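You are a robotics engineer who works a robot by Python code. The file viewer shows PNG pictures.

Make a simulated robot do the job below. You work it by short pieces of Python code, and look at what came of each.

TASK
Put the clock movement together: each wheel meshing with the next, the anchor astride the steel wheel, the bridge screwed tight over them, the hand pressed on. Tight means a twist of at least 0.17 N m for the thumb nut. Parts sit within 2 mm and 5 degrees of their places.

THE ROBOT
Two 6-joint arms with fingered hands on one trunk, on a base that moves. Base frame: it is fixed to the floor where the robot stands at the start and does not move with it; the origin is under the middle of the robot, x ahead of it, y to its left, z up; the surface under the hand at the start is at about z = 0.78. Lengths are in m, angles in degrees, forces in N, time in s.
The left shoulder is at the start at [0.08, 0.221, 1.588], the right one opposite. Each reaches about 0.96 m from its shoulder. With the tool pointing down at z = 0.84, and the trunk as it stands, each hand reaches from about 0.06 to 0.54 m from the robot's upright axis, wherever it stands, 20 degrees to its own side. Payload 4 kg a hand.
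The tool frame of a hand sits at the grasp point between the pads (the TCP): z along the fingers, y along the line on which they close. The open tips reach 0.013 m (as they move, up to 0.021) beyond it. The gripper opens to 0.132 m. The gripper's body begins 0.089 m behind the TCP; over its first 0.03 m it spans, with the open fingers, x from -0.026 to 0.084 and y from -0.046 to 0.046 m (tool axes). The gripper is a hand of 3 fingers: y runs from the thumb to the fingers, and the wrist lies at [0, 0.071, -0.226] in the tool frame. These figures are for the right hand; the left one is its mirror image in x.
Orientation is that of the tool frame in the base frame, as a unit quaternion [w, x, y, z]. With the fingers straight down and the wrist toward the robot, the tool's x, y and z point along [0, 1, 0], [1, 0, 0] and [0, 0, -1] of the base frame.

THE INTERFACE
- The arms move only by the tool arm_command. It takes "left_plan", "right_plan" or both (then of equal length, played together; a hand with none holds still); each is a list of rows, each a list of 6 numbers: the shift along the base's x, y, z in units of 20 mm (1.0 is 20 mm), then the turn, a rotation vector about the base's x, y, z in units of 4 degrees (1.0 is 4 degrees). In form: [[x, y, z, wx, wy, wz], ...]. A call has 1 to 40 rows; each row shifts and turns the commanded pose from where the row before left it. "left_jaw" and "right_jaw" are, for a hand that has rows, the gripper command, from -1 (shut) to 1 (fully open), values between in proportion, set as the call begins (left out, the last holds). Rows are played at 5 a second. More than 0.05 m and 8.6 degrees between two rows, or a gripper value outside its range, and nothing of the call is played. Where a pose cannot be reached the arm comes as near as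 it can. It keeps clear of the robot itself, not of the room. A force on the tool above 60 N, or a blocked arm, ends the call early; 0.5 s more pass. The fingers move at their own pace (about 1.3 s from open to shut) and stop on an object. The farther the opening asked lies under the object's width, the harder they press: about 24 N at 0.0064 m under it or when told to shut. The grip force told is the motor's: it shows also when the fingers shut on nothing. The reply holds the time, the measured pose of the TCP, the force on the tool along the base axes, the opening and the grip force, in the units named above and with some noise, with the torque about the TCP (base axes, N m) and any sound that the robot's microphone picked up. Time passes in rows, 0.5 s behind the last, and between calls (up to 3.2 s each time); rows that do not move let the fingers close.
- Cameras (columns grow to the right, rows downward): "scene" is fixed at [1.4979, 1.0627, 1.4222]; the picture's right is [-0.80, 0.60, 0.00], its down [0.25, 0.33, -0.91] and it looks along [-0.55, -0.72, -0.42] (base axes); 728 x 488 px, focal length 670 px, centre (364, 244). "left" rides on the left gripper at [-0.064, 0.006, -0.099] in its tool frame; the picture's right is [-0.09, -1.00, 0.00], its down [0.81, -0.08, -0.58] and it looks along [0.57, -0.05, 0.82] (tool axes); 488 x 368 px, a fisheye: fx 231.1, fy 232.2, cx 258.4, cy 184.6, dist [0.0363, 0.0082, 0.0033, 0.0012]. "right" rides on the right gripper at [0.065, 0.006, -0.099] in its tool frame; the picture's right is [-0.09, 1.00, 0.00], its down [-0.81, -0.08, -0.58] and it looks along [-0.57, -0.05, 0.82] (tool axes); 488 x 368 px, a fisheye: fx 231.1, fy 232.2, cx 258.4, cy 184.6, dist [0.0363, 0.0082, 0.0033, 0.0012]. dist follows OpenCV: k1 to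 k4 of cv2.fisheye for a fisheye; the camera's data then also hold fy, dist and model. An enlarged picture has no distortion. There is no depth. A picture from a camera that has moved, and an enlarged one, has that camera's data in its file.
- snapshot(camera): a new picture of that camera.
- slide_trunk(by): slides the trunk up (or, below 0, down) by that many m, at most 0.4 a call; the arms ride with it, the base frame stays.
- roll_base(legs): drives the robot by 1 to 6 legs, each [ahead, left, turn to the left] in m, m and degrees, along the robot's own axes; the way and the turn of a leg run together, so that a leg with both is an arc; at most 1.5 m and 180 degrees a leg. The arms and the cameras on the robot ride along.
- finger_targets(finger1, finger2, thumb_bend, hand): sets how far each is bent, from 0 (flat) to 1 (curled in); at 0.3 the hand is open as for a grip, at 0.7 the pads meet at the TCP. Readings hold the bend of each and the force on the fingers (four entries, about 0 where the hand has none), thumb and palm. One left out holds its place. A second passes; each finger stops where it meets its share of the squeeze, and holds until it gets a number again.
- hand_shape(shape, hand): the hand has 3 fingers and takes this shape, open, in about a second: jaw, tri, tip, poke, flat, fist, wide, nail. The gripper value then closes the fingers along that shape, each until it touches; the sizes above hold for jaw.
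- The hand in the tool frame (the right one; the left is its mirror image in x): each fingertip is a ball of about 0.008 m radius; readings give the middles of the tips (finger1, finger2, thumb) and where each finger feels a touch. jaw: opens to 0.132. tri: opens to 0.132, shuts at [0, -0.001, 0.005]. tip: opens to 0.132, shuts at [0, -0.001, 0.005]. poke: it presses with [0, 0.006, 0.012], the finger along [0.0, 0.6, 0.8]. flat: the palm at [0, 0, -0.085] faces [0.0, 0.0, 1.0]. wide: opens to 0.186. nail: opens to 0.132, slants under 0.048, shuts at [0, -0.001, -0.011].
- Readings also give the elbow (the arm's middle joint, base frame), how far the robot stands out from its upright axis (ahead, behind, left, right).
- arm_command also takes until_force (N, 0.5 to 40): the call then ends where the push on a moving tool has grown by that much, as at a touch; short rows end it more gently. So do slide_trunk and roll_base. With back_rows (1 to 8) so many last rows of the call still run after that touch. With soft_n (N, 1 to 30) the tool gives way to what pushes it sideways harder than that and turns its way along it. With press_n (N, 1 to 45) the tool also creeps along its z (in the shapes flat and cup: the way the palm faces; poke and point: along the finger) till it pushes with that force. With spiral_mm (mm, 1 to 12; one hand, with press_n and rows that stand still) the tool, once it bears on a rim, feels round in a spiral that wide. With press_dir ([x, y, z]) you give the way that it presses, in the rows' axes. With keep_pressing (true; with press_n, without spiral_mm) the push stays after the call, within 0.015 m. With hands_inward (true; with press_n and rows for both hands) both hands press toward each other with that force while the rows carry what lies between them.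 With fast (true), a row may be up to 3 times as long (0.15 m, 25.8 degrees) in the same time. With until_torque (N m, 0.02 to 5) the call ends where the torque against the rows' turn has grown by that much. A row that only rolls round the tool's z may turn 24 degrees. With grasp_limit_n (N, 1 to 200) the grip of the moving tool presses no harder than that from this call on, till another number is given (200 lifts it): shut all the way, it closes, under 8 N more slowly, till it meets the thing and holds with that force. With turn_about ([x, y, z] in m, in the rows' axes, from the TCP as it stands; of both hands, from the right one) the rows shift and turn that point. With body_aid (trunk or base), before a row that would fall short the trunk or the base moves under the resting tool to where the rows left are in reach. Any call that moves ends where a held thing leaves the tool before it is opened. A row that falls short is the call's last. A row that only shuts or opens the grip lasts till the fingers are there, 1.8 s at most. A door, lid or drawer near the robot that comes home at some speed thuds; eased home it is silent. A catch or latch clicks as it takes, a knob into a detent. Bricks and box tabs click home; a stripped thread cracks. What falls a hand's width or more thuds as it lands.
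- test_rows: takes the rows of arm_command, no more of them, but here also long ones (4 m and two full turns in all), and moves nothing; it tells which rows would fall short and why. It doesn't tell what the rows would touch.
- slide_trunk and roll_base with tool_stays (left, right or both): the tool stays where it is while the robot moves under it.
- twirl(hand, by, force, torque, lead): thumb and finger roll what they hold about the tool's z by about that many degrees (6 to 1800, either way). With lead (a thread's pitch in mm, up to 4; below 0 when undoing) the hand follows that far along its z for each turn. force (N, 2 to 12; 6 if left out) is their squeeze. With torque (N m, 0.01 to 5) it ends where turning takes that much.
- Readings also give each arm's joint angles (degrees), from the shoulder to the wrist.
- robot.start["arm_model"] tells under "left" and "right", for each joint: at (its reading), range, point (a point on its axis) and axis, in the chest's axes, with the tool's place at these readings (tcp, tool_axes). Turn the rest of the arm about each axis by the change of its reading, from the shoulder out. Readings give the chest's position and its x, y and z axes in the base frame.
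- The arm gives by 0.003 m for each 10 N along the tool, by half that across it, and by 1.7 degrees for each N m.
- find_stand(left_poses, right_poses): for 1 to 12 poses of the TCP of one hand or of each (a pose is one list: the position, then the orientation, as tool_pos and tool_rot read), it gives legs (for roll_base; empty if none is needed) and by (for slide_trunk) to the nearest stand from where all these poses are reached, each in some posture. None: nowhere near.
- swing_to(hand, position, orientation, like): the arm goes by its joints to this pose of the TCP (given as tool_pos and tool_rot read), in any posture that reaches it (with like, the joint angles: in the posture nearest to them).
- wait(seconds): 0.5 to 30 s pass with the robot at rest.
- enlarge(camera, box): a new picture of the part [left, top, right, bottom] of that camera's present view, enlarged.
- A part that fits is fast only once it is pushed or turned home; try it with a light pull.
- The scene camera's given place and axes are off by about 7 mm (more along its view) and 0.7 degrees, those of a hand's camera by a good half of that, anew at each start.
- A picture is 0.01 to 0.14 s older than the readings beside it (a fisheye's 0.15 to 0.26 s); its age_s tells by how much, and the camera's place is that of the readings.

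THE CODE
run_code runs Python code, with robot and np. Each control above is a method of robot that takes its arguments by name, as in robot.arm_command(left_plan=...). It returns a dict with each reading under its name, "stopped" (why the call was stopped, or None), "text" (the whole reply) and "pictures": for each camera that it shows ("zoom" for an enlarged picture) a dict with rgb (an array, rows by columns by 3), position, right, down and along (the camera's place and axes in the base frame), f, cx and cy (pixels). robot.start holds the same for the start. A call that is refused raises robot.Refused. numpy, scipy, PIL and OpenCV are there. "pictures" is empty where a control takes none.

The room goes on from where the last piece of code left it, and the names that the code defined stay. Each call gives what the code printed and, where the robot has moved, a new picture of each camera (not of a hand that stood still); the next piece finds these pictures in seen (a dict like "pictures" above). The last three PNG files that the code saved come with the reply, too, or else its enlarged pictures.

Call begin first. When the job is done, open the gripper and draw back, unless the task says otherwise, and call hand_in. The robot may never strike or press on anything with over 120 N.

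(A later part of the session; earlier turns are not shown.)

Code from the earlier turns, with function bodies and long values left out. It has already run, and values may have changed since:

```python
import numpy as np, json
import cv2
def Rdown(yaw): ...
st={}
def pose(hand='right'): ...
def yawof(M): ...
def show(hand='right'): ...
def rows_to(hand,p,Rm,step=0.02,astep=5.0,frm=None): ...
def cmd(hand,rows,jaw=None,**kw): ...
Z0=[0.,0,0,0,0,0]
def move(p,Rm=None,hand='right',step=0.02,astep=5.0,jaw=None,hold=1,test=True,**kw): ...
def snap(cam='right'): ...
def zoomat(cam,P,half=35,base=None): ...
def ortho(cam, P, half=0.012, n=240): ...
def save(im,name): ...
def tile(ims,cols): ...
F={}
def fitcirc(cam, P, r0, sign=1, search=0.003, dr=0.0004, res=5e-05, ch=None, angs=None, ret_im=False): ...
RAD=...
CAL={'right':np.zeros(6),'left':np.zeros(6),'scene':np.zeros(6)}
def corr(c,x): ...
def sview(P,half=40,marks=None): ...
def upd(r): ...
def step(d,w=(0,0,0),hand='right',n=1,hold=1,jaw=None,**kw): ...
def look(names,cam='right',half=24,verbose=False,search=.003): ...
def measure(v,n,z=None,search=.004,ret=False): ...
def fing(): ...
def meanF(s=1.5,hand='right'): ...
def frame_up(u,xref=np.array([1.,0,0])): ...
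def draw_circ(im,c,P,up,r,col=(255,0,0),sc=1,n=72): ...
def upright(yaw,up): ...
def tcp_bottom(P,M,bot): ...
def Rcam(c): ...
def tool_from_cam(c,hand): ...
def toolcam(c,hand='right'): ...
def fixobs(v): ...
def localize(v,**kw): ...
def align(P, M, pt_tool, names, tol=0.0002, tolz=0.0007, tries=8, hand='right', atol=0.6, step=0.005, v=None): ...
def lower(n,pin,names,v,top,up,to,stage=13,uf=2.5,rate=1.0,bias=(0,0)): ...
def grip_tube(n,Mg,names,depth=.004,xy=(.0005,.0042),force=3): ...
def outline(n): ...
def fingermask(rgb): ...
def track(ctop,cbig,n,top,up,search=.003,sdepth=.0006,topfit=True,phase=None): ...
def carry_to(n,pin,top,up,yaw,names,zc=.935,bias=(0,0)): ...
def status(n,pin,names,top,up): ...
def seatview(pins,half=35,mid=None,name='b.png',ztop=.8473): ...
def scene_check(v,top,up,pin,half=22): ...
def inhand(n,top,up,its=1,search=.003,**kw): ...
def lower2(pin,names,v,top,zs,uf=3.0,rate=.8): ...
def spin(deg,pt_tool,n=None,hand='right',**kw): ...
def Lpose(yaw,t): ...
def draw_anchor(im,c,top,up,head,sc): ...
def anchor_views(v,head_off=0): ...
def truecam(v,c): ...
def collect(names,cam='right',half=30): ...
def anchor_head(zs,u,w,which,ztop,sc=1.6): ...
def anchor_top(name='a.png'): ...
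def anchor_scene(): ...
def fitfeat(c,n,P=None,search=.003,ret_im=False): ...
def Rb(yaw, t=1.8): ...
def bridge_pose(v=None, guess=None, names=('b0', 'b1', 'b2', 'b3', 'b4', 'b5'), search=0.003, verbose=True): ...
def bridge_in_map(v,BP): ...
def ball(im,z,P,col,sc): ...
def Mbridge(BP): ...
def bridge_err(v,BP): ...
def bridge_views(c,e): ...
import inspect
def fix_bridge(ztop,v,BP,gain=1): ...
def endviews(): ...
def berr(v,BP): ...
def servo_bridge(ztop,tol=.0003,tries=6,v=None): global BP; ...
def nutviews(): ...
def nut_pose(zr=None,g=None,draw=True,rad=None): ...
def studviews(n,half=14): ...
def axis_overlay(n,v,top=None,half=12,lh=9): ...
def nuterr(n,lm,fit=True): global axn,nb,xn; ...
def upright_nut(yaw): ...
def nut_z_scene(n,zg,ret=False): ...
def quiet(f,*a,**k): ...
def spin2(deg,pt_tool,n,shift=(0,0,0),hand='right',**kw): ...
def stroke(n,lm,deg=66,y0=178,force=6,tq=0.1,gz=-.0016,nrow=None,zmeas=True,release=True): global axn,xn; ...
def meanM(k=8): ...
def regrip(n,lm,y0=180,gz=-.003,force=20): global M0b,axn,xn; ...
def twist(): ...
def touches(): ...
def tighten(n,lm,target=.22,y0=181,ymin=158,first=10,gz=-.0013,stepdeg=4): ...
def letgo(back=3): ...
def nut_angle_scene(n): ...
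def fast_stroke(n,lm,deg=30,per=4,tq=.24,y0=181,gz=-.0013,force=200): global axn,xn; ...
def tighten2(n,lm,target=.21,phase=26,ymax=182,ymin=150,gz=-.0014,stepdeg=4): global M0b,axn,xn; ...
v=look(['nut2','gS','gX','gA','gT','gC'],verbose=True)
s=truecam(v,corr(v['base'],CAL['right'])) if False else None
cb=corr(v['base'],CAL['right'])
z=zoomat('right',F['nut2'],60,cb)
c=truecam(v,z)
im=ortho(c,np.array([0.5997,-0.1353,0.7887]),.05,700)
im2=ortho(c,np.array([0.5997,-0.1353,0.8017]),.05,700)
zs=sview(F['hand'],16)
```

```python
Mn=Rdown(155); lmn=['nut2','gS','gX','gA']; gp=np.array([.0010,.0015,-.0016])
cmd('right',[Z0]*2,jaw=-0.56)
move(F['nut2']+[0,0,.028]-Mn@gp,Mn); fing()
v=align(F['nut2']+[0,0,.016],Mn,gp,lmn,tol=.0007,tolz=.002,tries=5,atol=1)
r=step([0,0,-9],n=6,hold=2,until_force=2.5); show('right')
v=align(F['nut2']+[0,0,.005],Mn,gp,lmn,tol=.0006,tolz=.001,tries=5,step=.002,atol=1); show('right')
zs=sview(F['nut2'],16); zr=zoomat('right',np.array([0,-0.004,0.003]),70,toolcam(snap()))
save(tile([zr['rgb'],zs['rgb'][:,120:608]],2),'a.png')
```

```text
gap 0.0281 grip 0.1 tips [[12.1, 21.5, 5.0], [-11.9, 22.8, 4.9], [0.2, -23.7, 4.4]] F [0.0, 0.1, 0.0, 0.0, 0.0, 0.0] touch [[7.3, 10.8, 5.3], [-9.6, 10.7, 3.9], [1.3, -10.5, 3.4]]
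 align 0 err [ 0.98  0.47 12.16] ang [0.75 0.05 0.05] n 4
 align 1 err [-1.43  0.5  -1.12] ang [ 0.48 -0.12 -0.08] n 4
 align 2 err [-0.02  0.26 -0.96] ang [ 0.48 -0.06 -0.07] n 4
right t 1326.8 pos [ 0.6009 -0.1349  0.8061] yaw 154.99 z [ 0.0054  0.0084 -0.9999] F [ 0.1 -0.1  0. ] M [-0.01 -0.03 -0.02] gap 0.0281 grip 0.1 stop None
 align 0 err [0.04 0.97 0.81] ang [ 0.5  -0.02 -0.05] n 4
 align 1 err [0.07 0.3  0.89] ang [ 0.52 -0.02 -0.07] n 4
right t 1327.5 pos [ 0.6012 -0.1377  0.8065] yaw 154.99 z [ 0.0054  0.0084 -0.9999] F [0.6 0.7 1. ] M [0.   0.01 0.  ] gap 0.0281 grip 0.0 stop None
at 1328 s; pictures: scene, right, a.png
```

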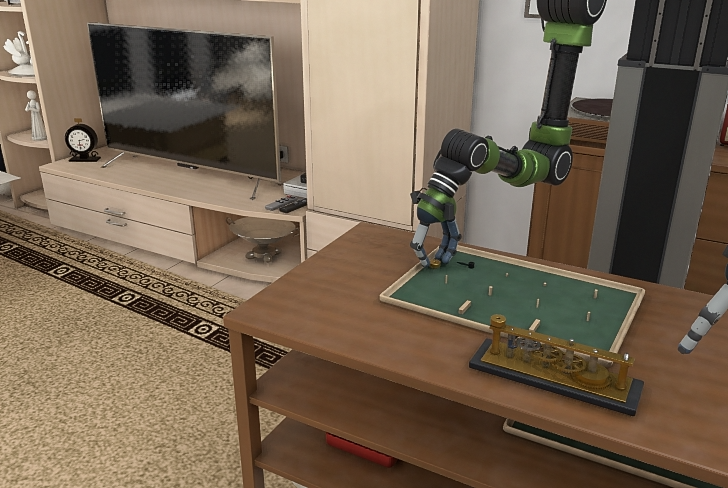

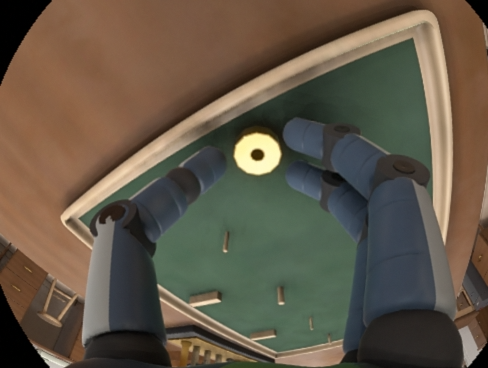

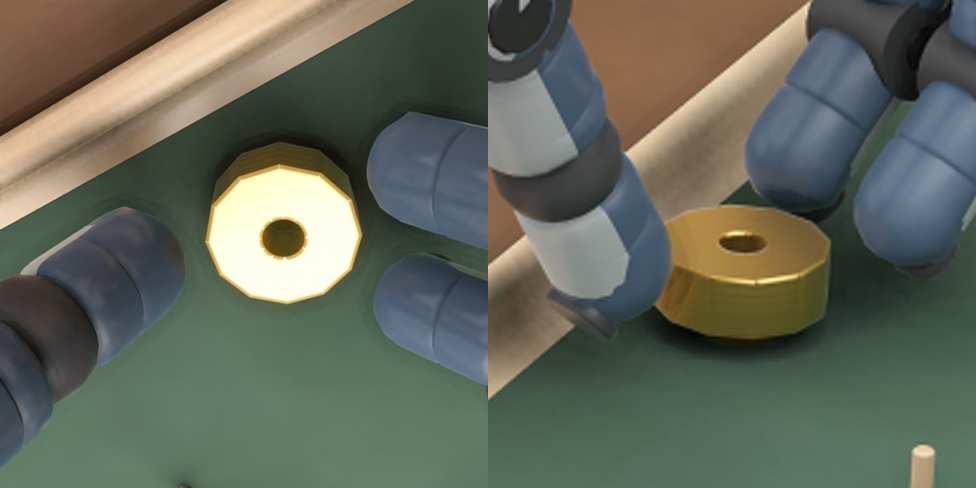

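```python
r=step([0,0.3,-5.5],n=6,hold=2,until_force=2.5); show('right'); fing()
v=align(F['nut2']+[0,.0003,0],Mn,gp,lmn,tol=.0008,tolz=.0006,tries=5,step=.002,atol=1); show('right')
xn,axn=nut_pose(g=np.r_[gp,0,0,0,.012],draw=False,rad=.01189)
if abs(xn[2]+.0016)<.0012:
    cmd('right',[Z0]*10,jaw=-1,grasp_limit_n=6); fing(); show('right')
    step([0,2,35],n=6,hold=2); show('right'); fing()
    xn,axn=nut_pose(g=xn,rad=.01189); nb=xn[:3]+axn*.013
```

```text
right t 1329.4 pos [ 0.6016 -0.1374  0.8011] yaw 154.99 z [ 0.0054  0.0084 -0.9999] F [-0.1 -0.7  0. ] M [-0.   -0.01  0.01] gap 0.0281 grip 0.0 stop None
gap 0.0281 grip 0.0 tips [[12.1, 21.5, 5.0], [-11.9, 22.8, 4.9], [0.2, -23.7, 4.4]] F [0.0, 0.1, 0.1, 0.0, 0.0, 0.0] touch [[7.3, 10.8, 5.3], [-9.6, 10.7, 3.9], [1.3, -10.5, 3.4]]
 align 0 err [ 1.55 -1.05  0.29] ang [ 0.42 -0.16 -0.1 ] n 4
 align 1 err [-0.52 -0.24 -0.71] ang [ 0.47 -0.12 -0.08] n 4
 align 2 err [-0.06 -0.05 -0.14] ang [ 0.44 -0.14 -0.09] n 4
right t 1330.9 pos [ 0.6005 -0.1366  0.8015] yaw 154.99 z [ 0.0054  0.0084 -0.9999] F [ 0.7 -0.1  0.4] M [ 0.02 -0.02 -0.03] gap 0.0281 grip 0.1 stop None
nut top [ 1.27  1.31 -1.75] tilt [-0.09  0.47] ph 2.7 r 12.33 med 0.10
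gap 0.016 grip 4.7 tips [[11.9, 14.7, 4.4], [-12.2, 16.1, 4.2], [0.4, -16.6, 3.7]] F [2.7, 2.2, 0.0, 0.0, 4.9, 0.0] touch [[6.9, 11.6, 4.9], [-7.1, 11.1, 5.1], [0.4, -10.6, 4.5]]
right t 1333.4 pos [ 0.6    -0.1364  0.8016] yaw 154.99 z [ 0.0054  0.0084 -0.9999] F [ 0.2 -0.3 -0.1] M [-0.03  0.   -0.03] gap 0.016 grip 4.7 stop None
right t 1335.2 pos [ 0.6007 -0.1342  0.8351] yaw 154.99 z [ 0.0054  0.0084 -0.9999] F [ 0.1  0.4 -0.4] M [-0.01  0.01  0.  ] gap 0.016 grip 4.1 stop None
gap 0.016 grip 4.1 tips [[11.9, 14.7, 4.4], [-12.2, 16.1, 4.2], [0.4, -16.6, 3.7]] F [2.7, 2.2, 0.1, 0.0, 4.9, 0.0] touch [[7.1, 10.7, 5.4], [-6.8, 10.8, 4.7], [0.0, -9.9, 3.9]]
nut top [ 0.36  2.13 -1.64] tilt [ 2.45 -0.63] ph 5.4 r 11.89 med 0.45
at 1335 s; pictures: scene, right, b.png
```

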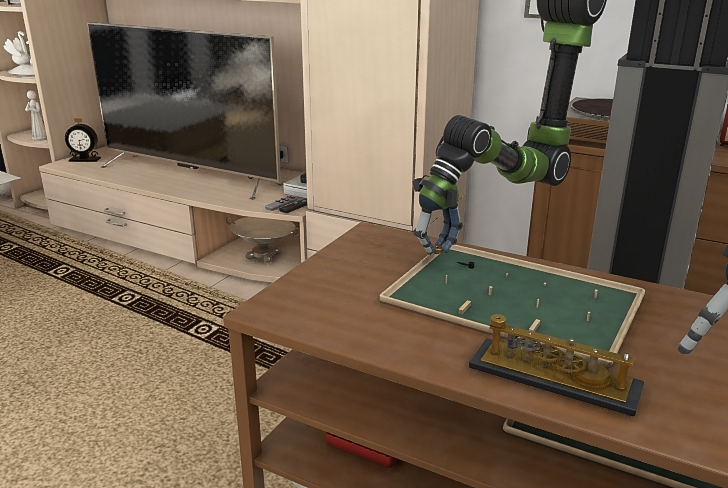

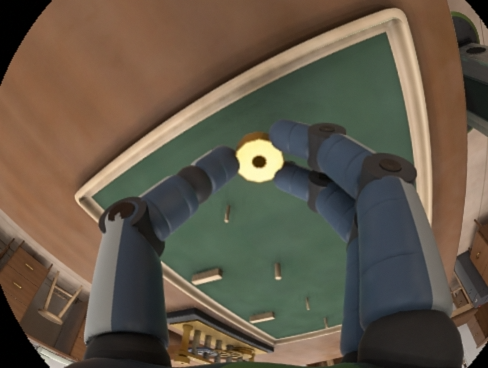

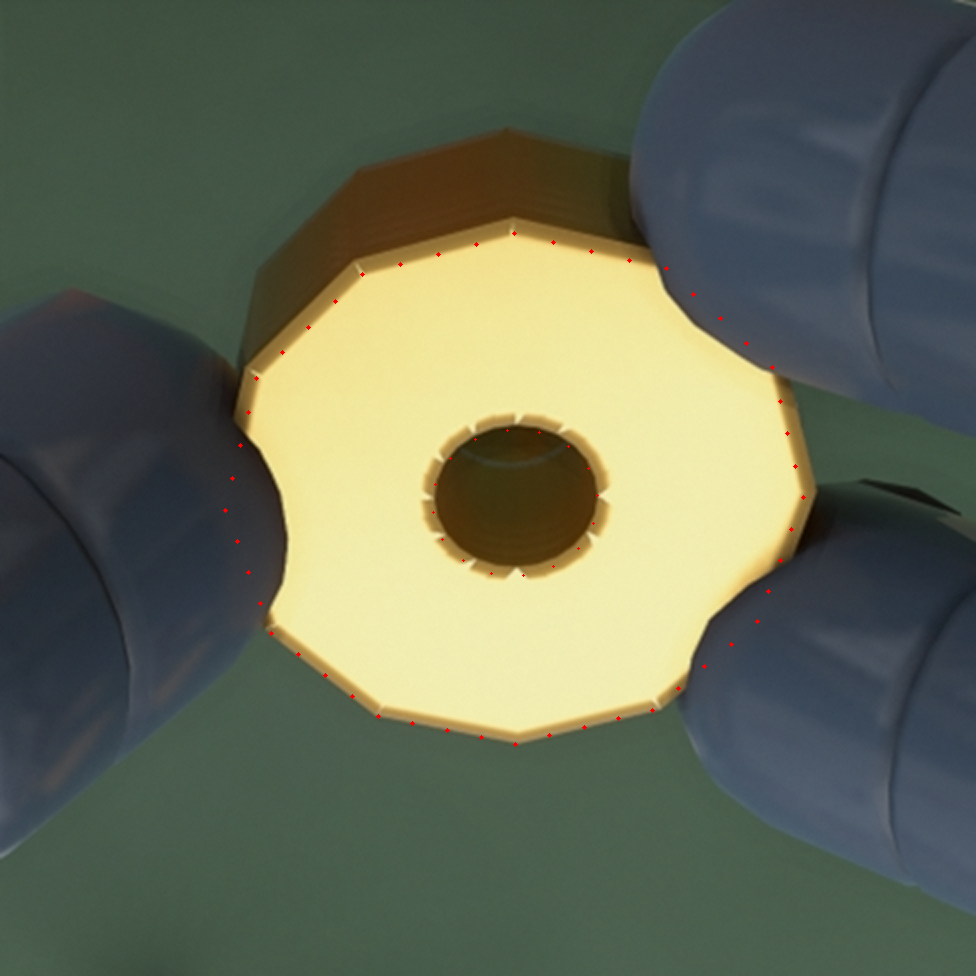

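```python
src=inspect.getsource(nut_pose).replace("im[...,0]+im[...,1]-0.5*im[...,2]","0.3*im[...,1]+im[...,2]").replace("def nut_pose","def nut_pose2")
exec(src)
xn,axn=nut_pose2(g=np.r_[xn[:3],0,0,0,.012],rad=.01189); nb=xn[:3]+axn*.013
RAD.pop('nut2',None); RAD.pop('sA',None)
show('left')
move([0.845,0.46,0.93],Lpose(155,18),hand='left'); show('left')
Ma=Rdown(182)
move([0.62,-0.10,0.91],None); 
t=robot.test_rows(right_plan=rows_to('right',F['sB']+[0,0,.03]-Ma@nb,Ma,.03,4)); print(t['text'][:200])
```

```text
nut top [-0.04  2.14 -0.52] tilt [2.05 0.82] ph 5.1 r 11.89 med 0.21
left t 1335.2 pos [0.8473 0.3964 0.9257] yaw 155.15 z [-0.1078 -0.2329 -0.9665] F [-0.2 -0.1  0.2] M [-0.   -0.01  0.04] gap 0.1321 grip 0.0 stop None
left t 1337.3 pos [0.8461 0.4613 0.9289] yaw 155.27 z [-0.1259 -0.2833 -0.9507] F [-0.1  0.6 -0.5] M [0.01 0.01 0.  ] gap 0.1321 grip 0.1 stop None
every row is in reach
right fingertips at the last pose, as now bent (base frame): [[0.663, 0.602, 0.899], [0.652, 0.623, 0.899], [0.687, 0.627, 0.9]]
at 1339 s; pictures: scene, right, left, b.png
```

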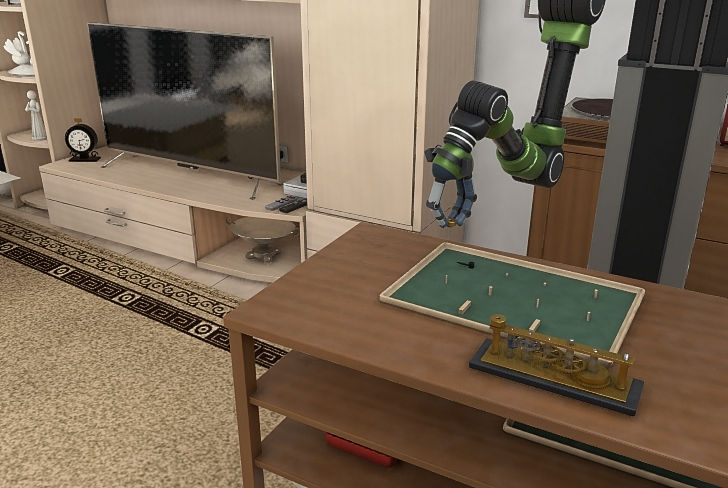

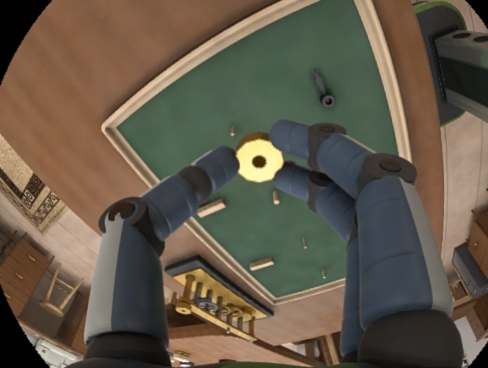

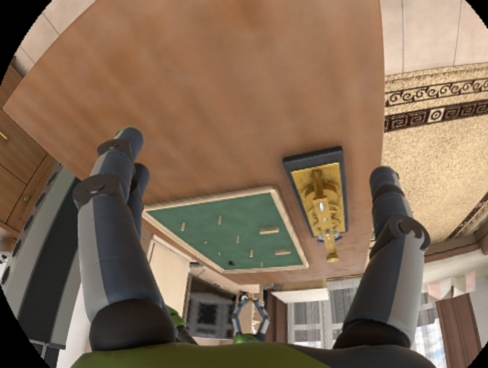

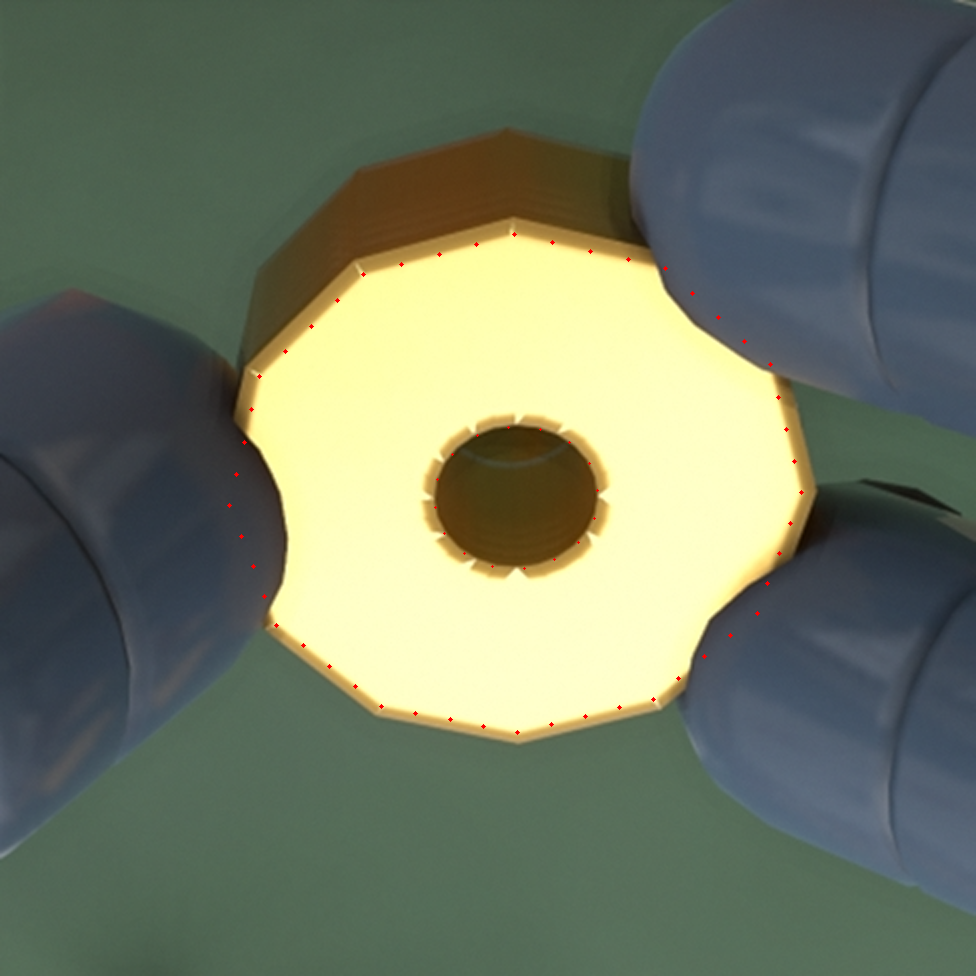

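```python
x2,_=nut_pose2(g=xn,rad=.01189,draw=False); fing()
upd(robot.wait(seconds=3)); x3,_=nut_pose2(g=xn,rad=.01189,draw=False); fing()
if abs(x3[2]-xn[2])<.0005:
    move([0.76,0.22,0.90],Rdown(178),step=.015); x4,_=nut_pose2(g=xn,rad=.01189,draw=False)
    move(F['sB']+[0,0,.016]-Ma@nb,Ma,step=.01); show('right'); xn,axn=nut_pose2(g=xn,rad=.01189,draw=False); nb=xn[:3]+axn*.013
    lmB=['p3','p4','p5','gT','gC','gA']
    v=look(lmB+['sB'],verbose=True); pt,Mt=v['true']; print(((pt+Mt@nb-F['sB'])*1e3).round(2))
    zr,zs,zl=studviews('sB')
```

```text
nut top [-0.14  2.12 -0.33] tilt [1.58 0.44] ph 5.1 r 11.89 med 0.21
gap 0.016 grip 5.4 tips [[11.9, 14.7, 4.4], [-12.2, 16.1, 4.2], [0.4, -16.6, 3.7]] F [2.7, 2.2, 0.0, 0.0, 4.9, 0.0] touch [[7.7, 11.0, 5.2], [-7.5, 11.5, 5.4], [-0.6, -9.7, 4.2]]
nut top [-0.02  1.61 -0.46] tilt [-0.05 -0.24] ph 5.3 r 11.89 med 0.29
gap 0.016 grip 4.4 tips [[11.9, 14.7, 4.4], [-12.0, 14.9, 5.0], [0.4, -16.6, 3.7]] F [2.2, 2.4, 0.0, 0.0, 4.6, 0.1] touch [[7.2, 11.5, 4.9], [-6.7, 10.5, 4.8], [-0.1, -9.8, 2.6]]
nut top [ 0.04  1.6  -0.53] tilt [0.01 0.28] ph 5.4 r 11.89 med 0.21
right t 1351.7 pos [0.8682 0.2898 0.8929] yaw -178.21 z [-0.0022 -0.0039 -1.    ] F [-0.1 -1.   0.4] M [ 0.01 -0.01 -0.01] gap 0.0159 grip 4.2 stop None
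nut top [ 0.08  2.03 -0.57] tilt [1.47 0.01] ph 5.7 r 11.89 med 0.23
loc [ 0.35  0.46 -0.47] [ 0.04 -0.06 -0.03] {'gT': 0.0}
[ 2.3   0.12 18.45]
at 1352 s; pictures: scene, right, a.png
```

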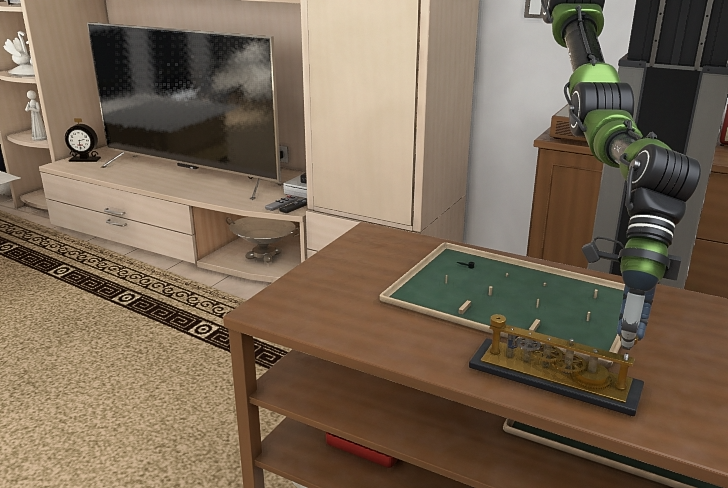

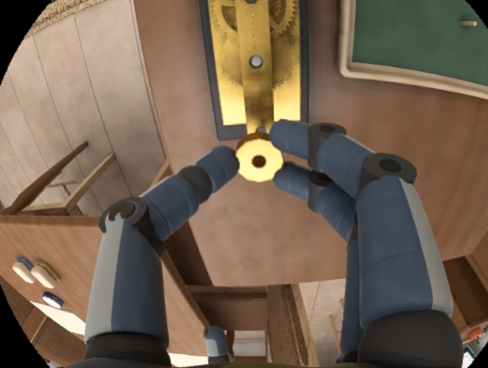

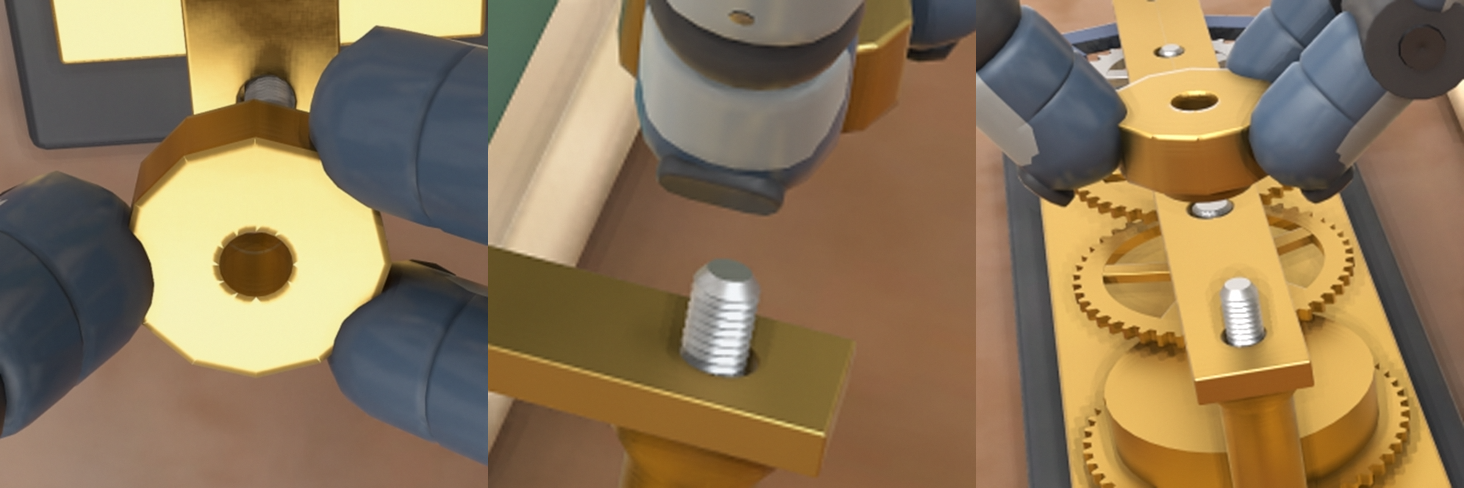

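```python
c=corr(v['z']['p5'],CAL['right']); outs=[]
for r0,sg,zz in ((.0041,1,.8538),(.0035,-1,.8529),(.0025,-1,.8538),(.0035,1,.8529)):
    f=fitcirc(c,np.r_[F['p5'][:2],zz],r0,sg,search=.003,ret_im=True); print(r0,sg,f['C'],f['r'],f['score'],f['med']); outs.append(cv2.resize(f['im'],(244,244)))
save(tile([v['z']['p5']['rgb'],tile(outs,2)],2),'a.png')
```

```text
0.0041 1 [0.8663 0.2451 0.8538] 0.004144262313731305 2.9533131207911594 3.091341061644748e-05
0.0035 -1 [0.866  0.2448 0.8529] 0.003429119720375233 2.7310279978599197 2.5208703904668545e-05
0.0025 -1 [0.866  0.2447 0.8538] 0.002753094717398189 2.8196011533051557 4.230784459314485e-05
0.0035 1 [0.8663 0.2448 0.8529] 0.0038685519959337114 2.6552349262083417 3.724466443509798e-05
at 1352 s; pictures: a.png
```

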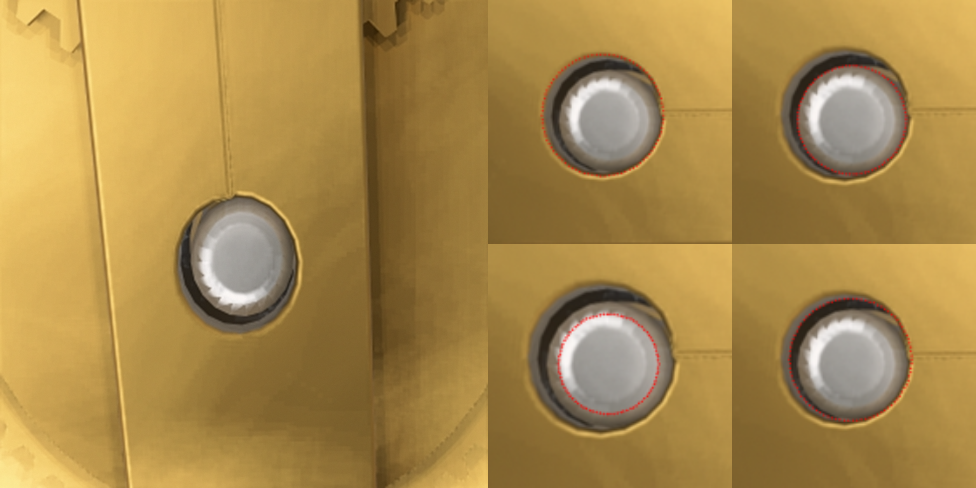

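```python
F['g5']=F['p5'].copy(); RAD['g5']=.00345; lmB=['g5','gT','gC']
nut_pose1=nut_pose; nut_pose=nut_pose2
v=look(lmB,verbose=True)
v=align(F['sB']+[0,0,.004],Ma,nb,lmB,tol=.0004,tolz=.001,tries=8,v=v,step=.004); show('right')
v=nuterr('sB',lmB)
zs,zl=axis_overlay('sB',v,xn[:3],half=14,lh=14)
```

```text
loc [-0.04 -0.1  -0.92] [ 0.06 -0.07 -0.15] {'g5': 0.01, 'gT': 0.01}
 align 0 err [ 1.9  -0.43 14.  ] ang [-0.15  0.08 -0.24] n 2
 align 1 err [-0.22 -0.87 -0.05] ang [-0.24  0.15 -0.26] n 2
 align 2 err [-0.09 -0.47 -0.83] ang [-0.2   0.1  -0.25] n 2
 align 3 err [ 0.28  0.16 -1.53] ang [-0.19  0.23 -0.24] n 2
 align 4 err [-0.03  0.35  0.67] ang [-0.07  0.09 -0.24] n 2
right t 1355.1 pos [0.868  0.2911 0.879 ] yaw -178.21 z [-0.0017 -0.0011 -1.    ] F [ 0.9 -0.4 -0.6] M [ 0.03 -0.06 -0.03] gap 0.0159 grip 4.4 stop None
nut top [ 0.06  2.05 -0.52] tilt [1.3  0.02] ph 5.5 r 11.89 med 0.22
  top [-0.35  0.38 17.62] bottom [-0.08  0.37  4.62] axis tilt [ 1.2 -0. ] yaw -178.2 n 2
at 1355 s; pictures: scene, right, a.png
```

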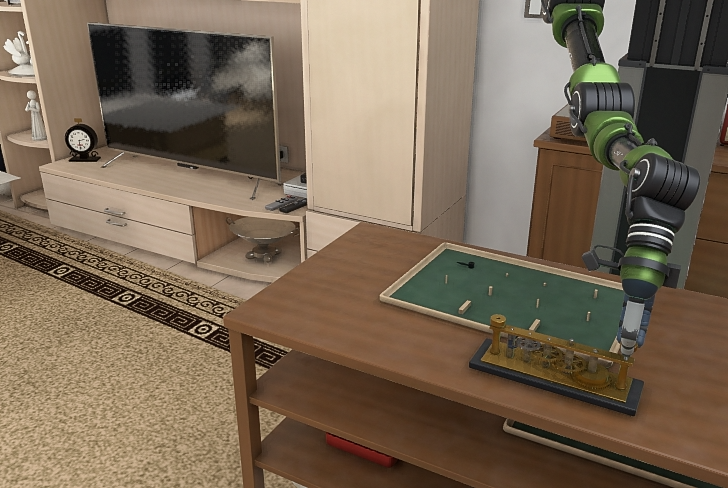

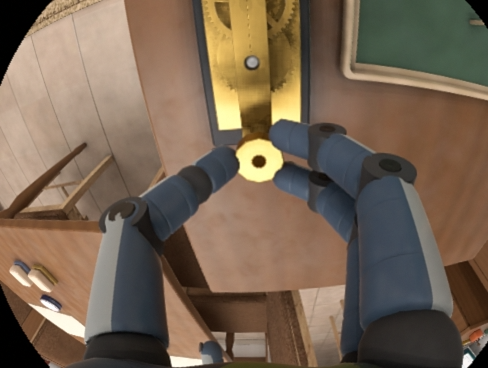

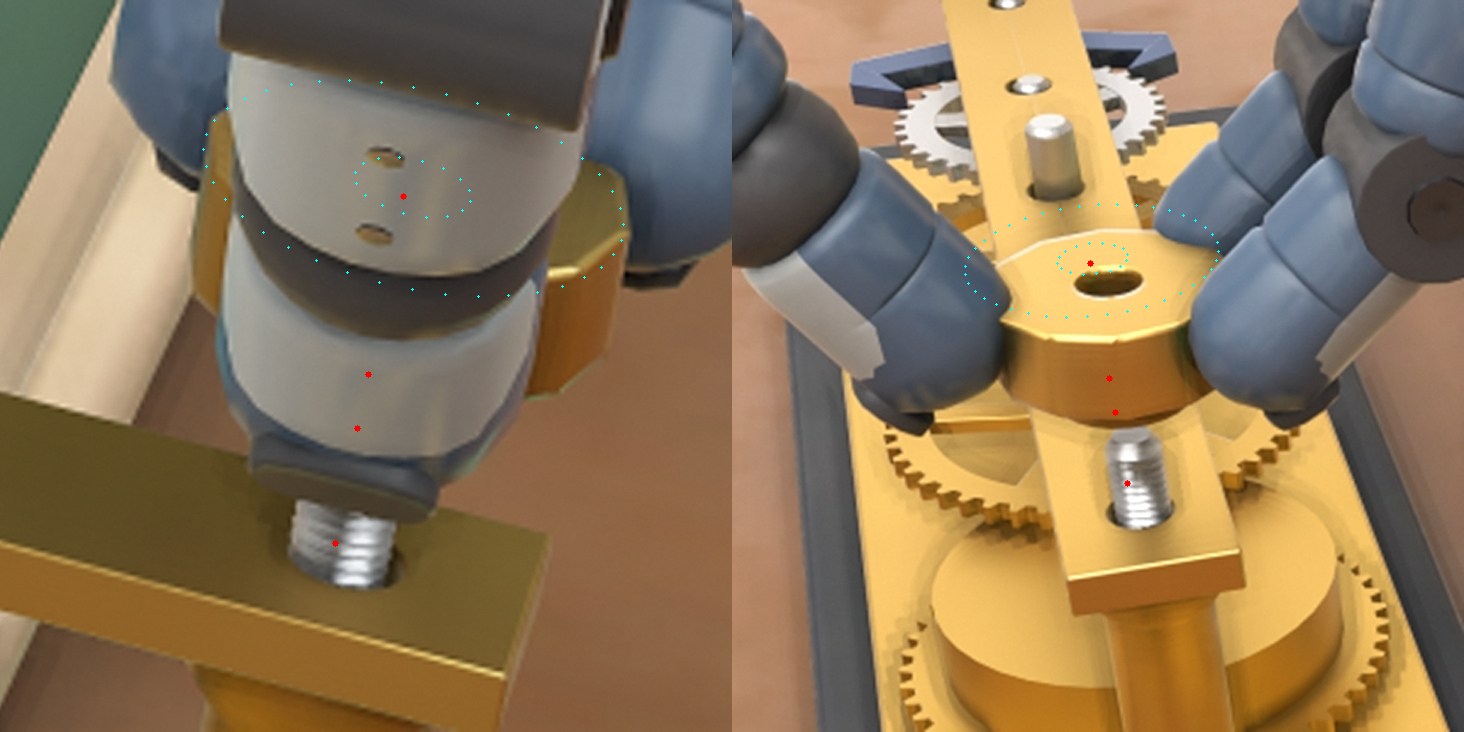

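```python
r=step([0,-0.3,-3],n=5,hold=2,until_force=2); v=nuterr('sB',lmB)
pt,Mt=v['true']; e=(pt+Mt@nb-F['sB'])*1e3
if np.hypot(*e[:2])>.5:
    v=align(F['sB']+[0,0,.0015],Ma,nb,lmB,tol=.0004,tolz=.001,tries=6,v=v,step=.002); pt,Mt=v['true']; e=(pt+Mt@nb-F['sB'])*1e3
r=step([-e[0]*.7,-e[1]*.7,-4.5],n=8,hold=2,until_force=2); show('right'); v=nuterr('sB',lmB)
zr,zs,zl=studviews('sB')
```

```text
nut top [ 0.03  2.05 -0.45] tilt [ 1.11 -0.06] ph 5.5 r 11.89 med 0.20
  top [-0.65  0.11 14.74] bottom [-0.4   0.08  1.74] axis tilt [ 1.1 -0.1] yaw -178.3 n 2
right t 1359.1 pos [0.8684 0.2887 0.872 ] yaw -178.21 z [-0.0017 -0.0011 -1.    ] F [-0.2  0.5 -0.2] M [ 0.01  0.02 -0.01] gap 0.0141 grip 4.9 stop None
nut top [-0.13  2.26 -0.03] tilt [0.75 1.41] ph 4.8 r 11.89 med 0.23
  top [-0.48 -0.25  8.67] bottom [-0.33 -0.59 -4.32] axis tilt [ 0.6 -1.5] yaw -178.2 n 1
at 1359 s; pictures: scene, right, a.png
```

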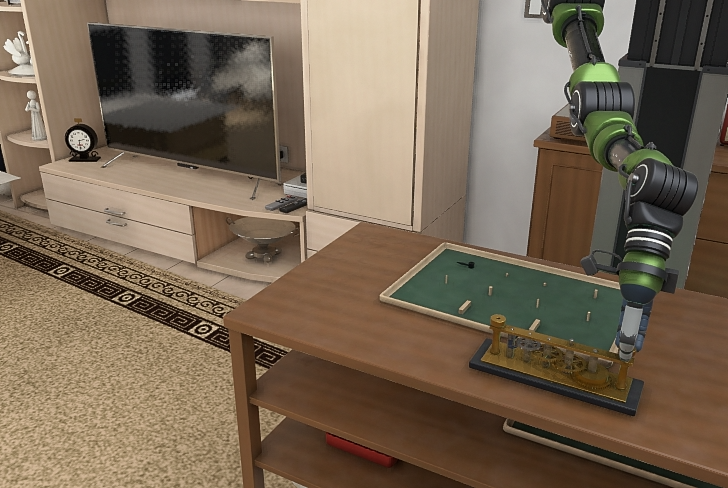

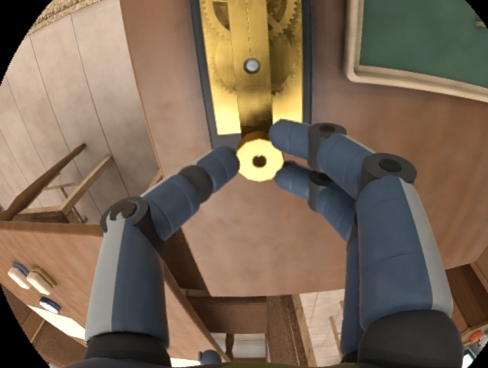

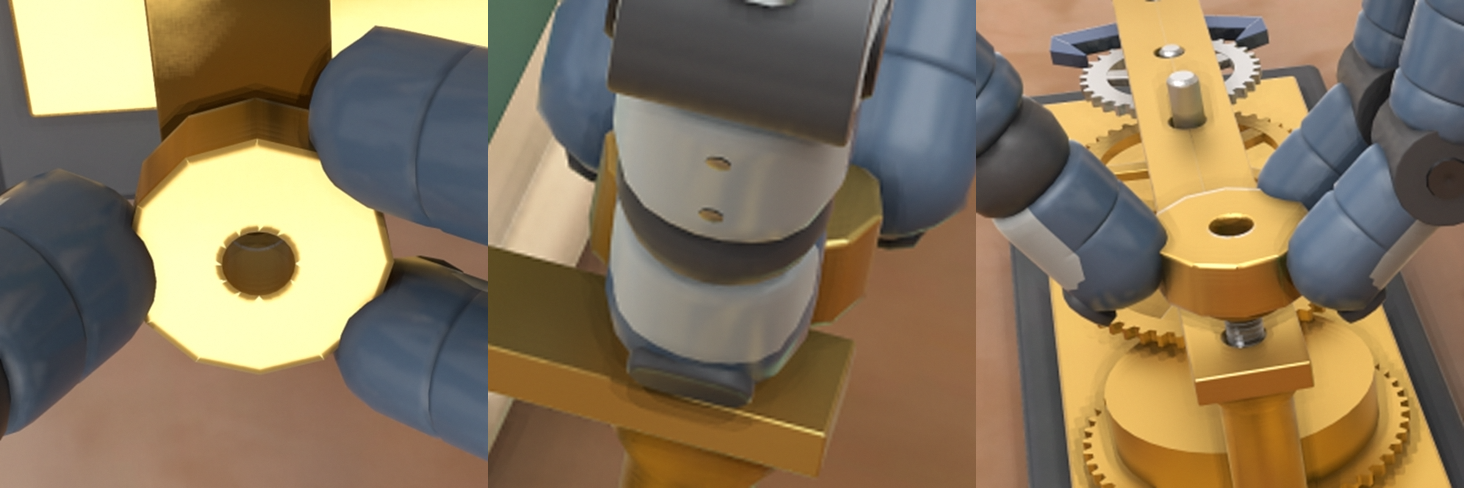

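```python
r=step([0.2,0.2,-2],n=5,hold=2,until_force=2); show('right'); print(meanF(1,'right')); v=nuterr('sB',lmB); fing()
for d in (45,52.5,60,67.5):
    t=robot.test_rows(right_plan=[[0,0,0,0,0,-7.5/4]]*int(d/7.5)); print(d,t['text'][:200].replace('\n',' '))
print([l for l in st['text'].splitlines() if 'allow' in l])
```

```text
right t 1360.7 pos [0.8676 0.289  0.8712] yaw -178.21 z [-0.0017 -0.0011 -1.    ] F [-0.6 -0.4 -0.8] M [-0.01  0.    0.02] gap 0.0152 grip 5.4 stop None
[-0.1873 -0.1241 -0.32  ]
nut top [-0.14  2.15 -0.34] tilt [1.28 0.15] ph 5.7 r 11.89 med 0.23
  top [-0.35  0.25  9.52] bottom [-0.08  0.19 -3.47] axis tilt [ 1.2 -0.3] yaw -178.1 n 1
gap 0.0152 grip 5.4 tips [[11.9, 14.4, 5.2], [-12.2, 15.6, 5.3], [0.4, -16.6, 3.7]] F [3.7, 2.8, 0.0, 0.0, 5.3, 0.0] touch [[8.0, 11.1, 4.6], [-6.8, 11.0, 5.3], [0.0, -9.8, 4.1]]
45 right hand would fall short: row 3, 4, 5, 6 (row 3: the arm is stretched; short by 0.001 m and 5.0 degrees; the last pose is in reach with the trunk moved by -0.15 m; with body_aid the robot looks for
52.5 right hand would fall short: row 3, 4, 5, 6, 7 (row 3: the arm is stretched; short by 0.001 m and 5.0 degrees; no clear posture reaches the last pose from here; it does with the base 0.071 m ahead and
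60 right hand would fall short: row 3, 4, 5, 6, 7, 8 (row 3: the arm is stretched; short by 0.001 m and 5.0 degrees; no clear posture reaches the last pose from here; it does with the base 0.1 m ahead an
67.5 right hand would fall short: row 3, 4, 5, 6, 7, 8, 9 (row 3: the arm is stretched; short by 0.001 m and 5.0 degrees; no clear posture reaches the last pose from here; it does with the base 0.1 m ahead
Traceback (most recent call last):
  File "code149", line 4, in <module>
    print([l for l in st['text'].splitlines() if 'allow' in l])
                      ~~^^^^^^^^
KeyError: 'text'
at 1362 s; pictures: scene, 4816_zoom.png, 4818_zoom.png
```

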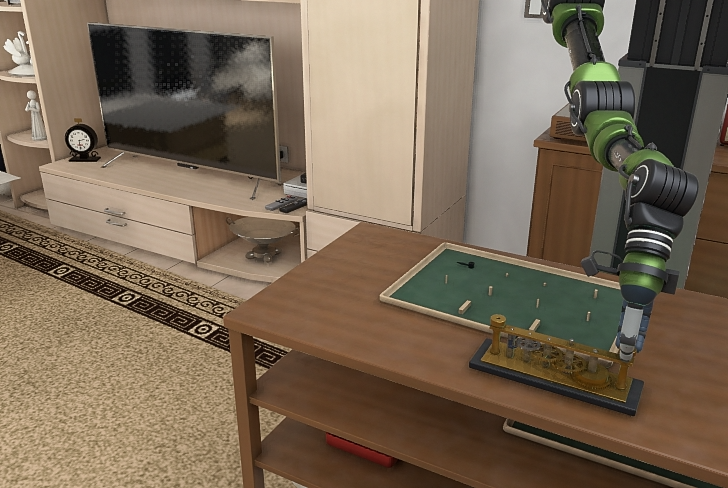

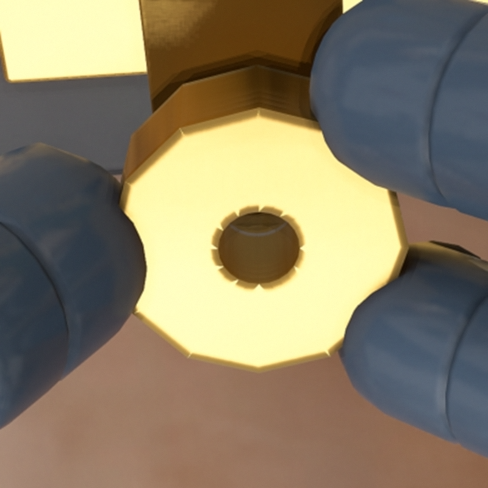

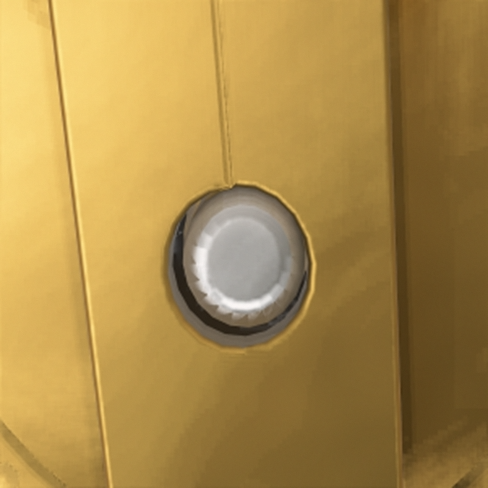

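```python
r=step([0.2,0,-2.5],n=5,hold=2,until_force=2); show('right'); print(meanF(1,'right')); v=nuterr('sB',lmB); fing()
zr,zs,zl=studviews('sB')
```

```text
STOPPED stopped in row 3 (right hand): the force on the tool changed by as much as was asked; the commanded pose now lies on the row's line, as far along as the tool got
right t 1362.8 pos [0.8682 0.2898 0.8705] yaw -178.21 z [-0.0022 -0.0039 -1.    ] F [ 2.2 -0.7 -1.1] M [-0.02 -0.   -0.05] gap 0.0149 grip 5.6 stop stopped in row 3 (right hand): the force on the tool changed by as much as was asked; the commanded pose now lies on the row's line, as far along as the tool got
[ 0.5368 -1.2938 -0.87  ]
nut top [ 0.11  1.96 -0.23] tilt [0.34 0.92] ph 6.0 r 11.89 med 0.27
  top [-0.05  0.    7.38] bottom [-0.01 -0.24 -5.62] axis tilt [ 0.1 -1.1] yaw -178.1 n 1
gap 0.0147 grip 6.2 tips [[11.9, 14.4, 5.2], [-12.4, 14.6, 5.7], [0.4, -16.6, 3.7]] F [4.2, 2.4, 0.2, 0.1, 5.1, 0.0] touch [[6.9, 10.9, 5.0], [-6.7, 10.6, 4.3], [-0.5, -9.5, 3.6]]
at 1364 s; pictures: scene, a.png
```

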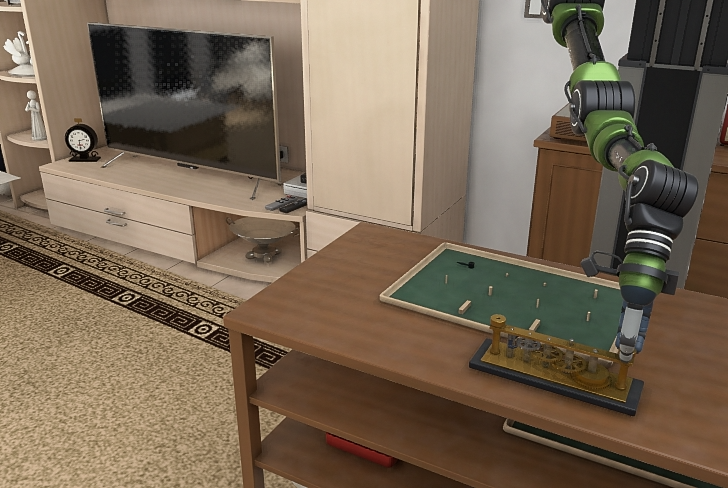

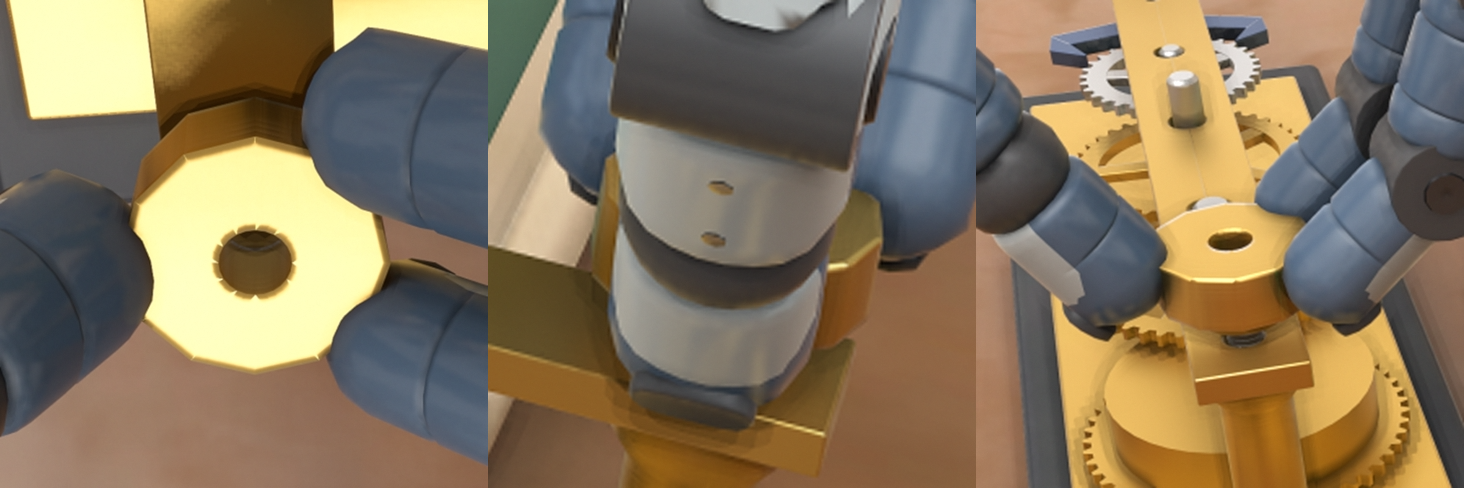

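```python
r=spin(-12,xn[:3]+axn*.005,n=8,press_n=2,until_torque=0.12); show('right'); fing()
cmd('right',[Z0]*3,jaw=-0.52); xn,axn=nut_pose(g=xn,rad=.01189,draw=False); thB=(yawof(pose('right')[1])-np.degrees(xn[5]))%30; print(thB)
step([0,0,45],n=6,hold=1,until_force=5); show('right')
a=nut_z_scene('sB',.8699,True); print(a[:4])
zr,zs,zl=studviews('sB')
print(st['robot x, y, heading'], st['stands out'], st['chest position'])
```

```text
right t 1366.0 pos [0.8681 0.2891 0.8691] yaw 170.27 z [ 0.0027 -0.0008 -1.    ] F [-0.4 -2.6  1.6] M [0.   0.03 0.03] gap 0.0152 grip 5.8 stop None
gap 0.0152 grip 5.8 tips [[11.9, 14.4, 5.2], [-12.4, 14.6, 5.7], [0.4, -16.6, 3.7]] F [5.0, 2.8, 0.0, 0.0, 5.7, 0.0] touch [[7.2, 10.5, 5.9], [-7.6, 10.4, 4.9], [-0.1, -10.3, 3.9]]
nut top [ 0.95  1.45 -1.23] tilt [-0.16  1.06] ph 4.4 r 11.89 med 0.15
15.910286936942384
right t 1371.5 pos [0.8687 0.2913 0.9121] yaw 170.18 z [ 0.0027 -0.0008 -1.    ] F [-0.   0.2  0.3] M [ 0.03 -0.   -0.01] gap 0.0318 grip 0.1 stop None
(np.float64(0.8698257719557049), np.float64(-0.00020261585290060245), 2.2067794104116825, 0.00010714053464088913)
[0.0068, 0.2334, 24.5] [0.831, 0.29, 0.402, 0.315] [0.0135, 0.2399, 1.3117]
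at 1372 s; pictures: scene, right, a.png
```

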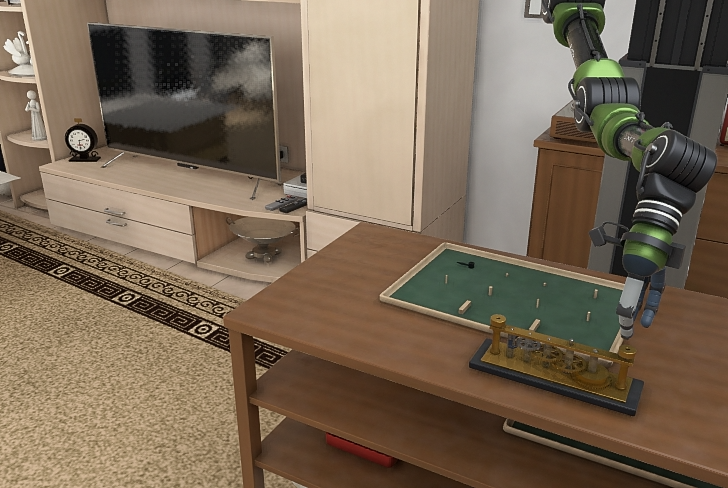

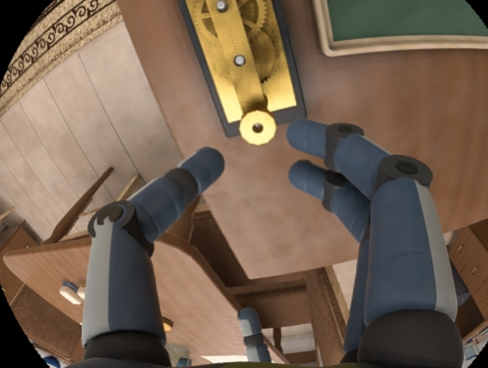

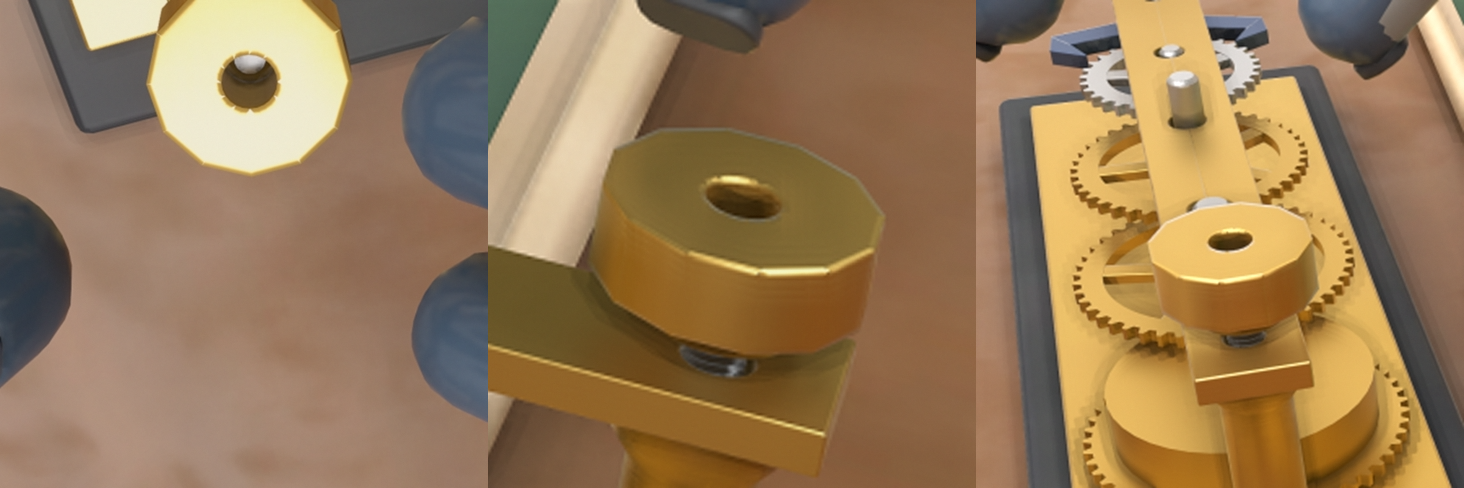

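```python
move([0.62,0.58,1.0],Rdown(130),hand='left',step=.03)
move([0.52,0.62,1.02],Rdown(70),hand='left',step=.03); show('left')
s=snap('left'); c=corr(s,CAL['left'])
im=ortho(c,np.array([0.1,0.7,0.0]),.8,800).copy()
def pix(a,l): return (int((0.7+.8-l)/1.6*799),int((0.1+.8-a)/1.6*799))
for l0,col in ((.21,(255,0,0)),(.39,(0,255,0))): cv2.rectangle(im,pix(.102+.3,l0+.32),pix(.102-.29,l0-.32),col,1)
save(im,'a.png'); save(cv2.resize(s['rgb'],None,fx=2,fy=2),'b.png')
```

```text
TEST: left hand would fall short: row 8, 9 (row 8: joint 5 at its end (1 is at the shoulder); short by 0.006 m and 1.0 degrees; the last pose is in reach with the trunk moved by 0.05 m; with body_aid the robot looks for a place from which the rows are in reach)
left fingertips at the last pose, as now bent (base frame): [[0.266, 0.825, 0.996], [0.256, 0.803, 0.996], [0.395, 0.749, 0.997]]
Traceback (most recent call last):
  File "code152", line 1, in <module>
    move([0.62,0.58,1.0],Rdown(130),hand='left',step=.03)
    ~~~~^^^^^^^^^^^^^^^^^^^^^^^^^^^^^^^^^^^^^^^^^^^^^^^^^
  File "code13", line 7, in move
    print('TEST:',t['text']); raise RuntimeError('unreachable')
                              ^^^^^^^^^^^^^^^^^^^^^^^^^^^^^^^^^
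RuntimeError: unreachable
at 1372 s; pictures: scene
```

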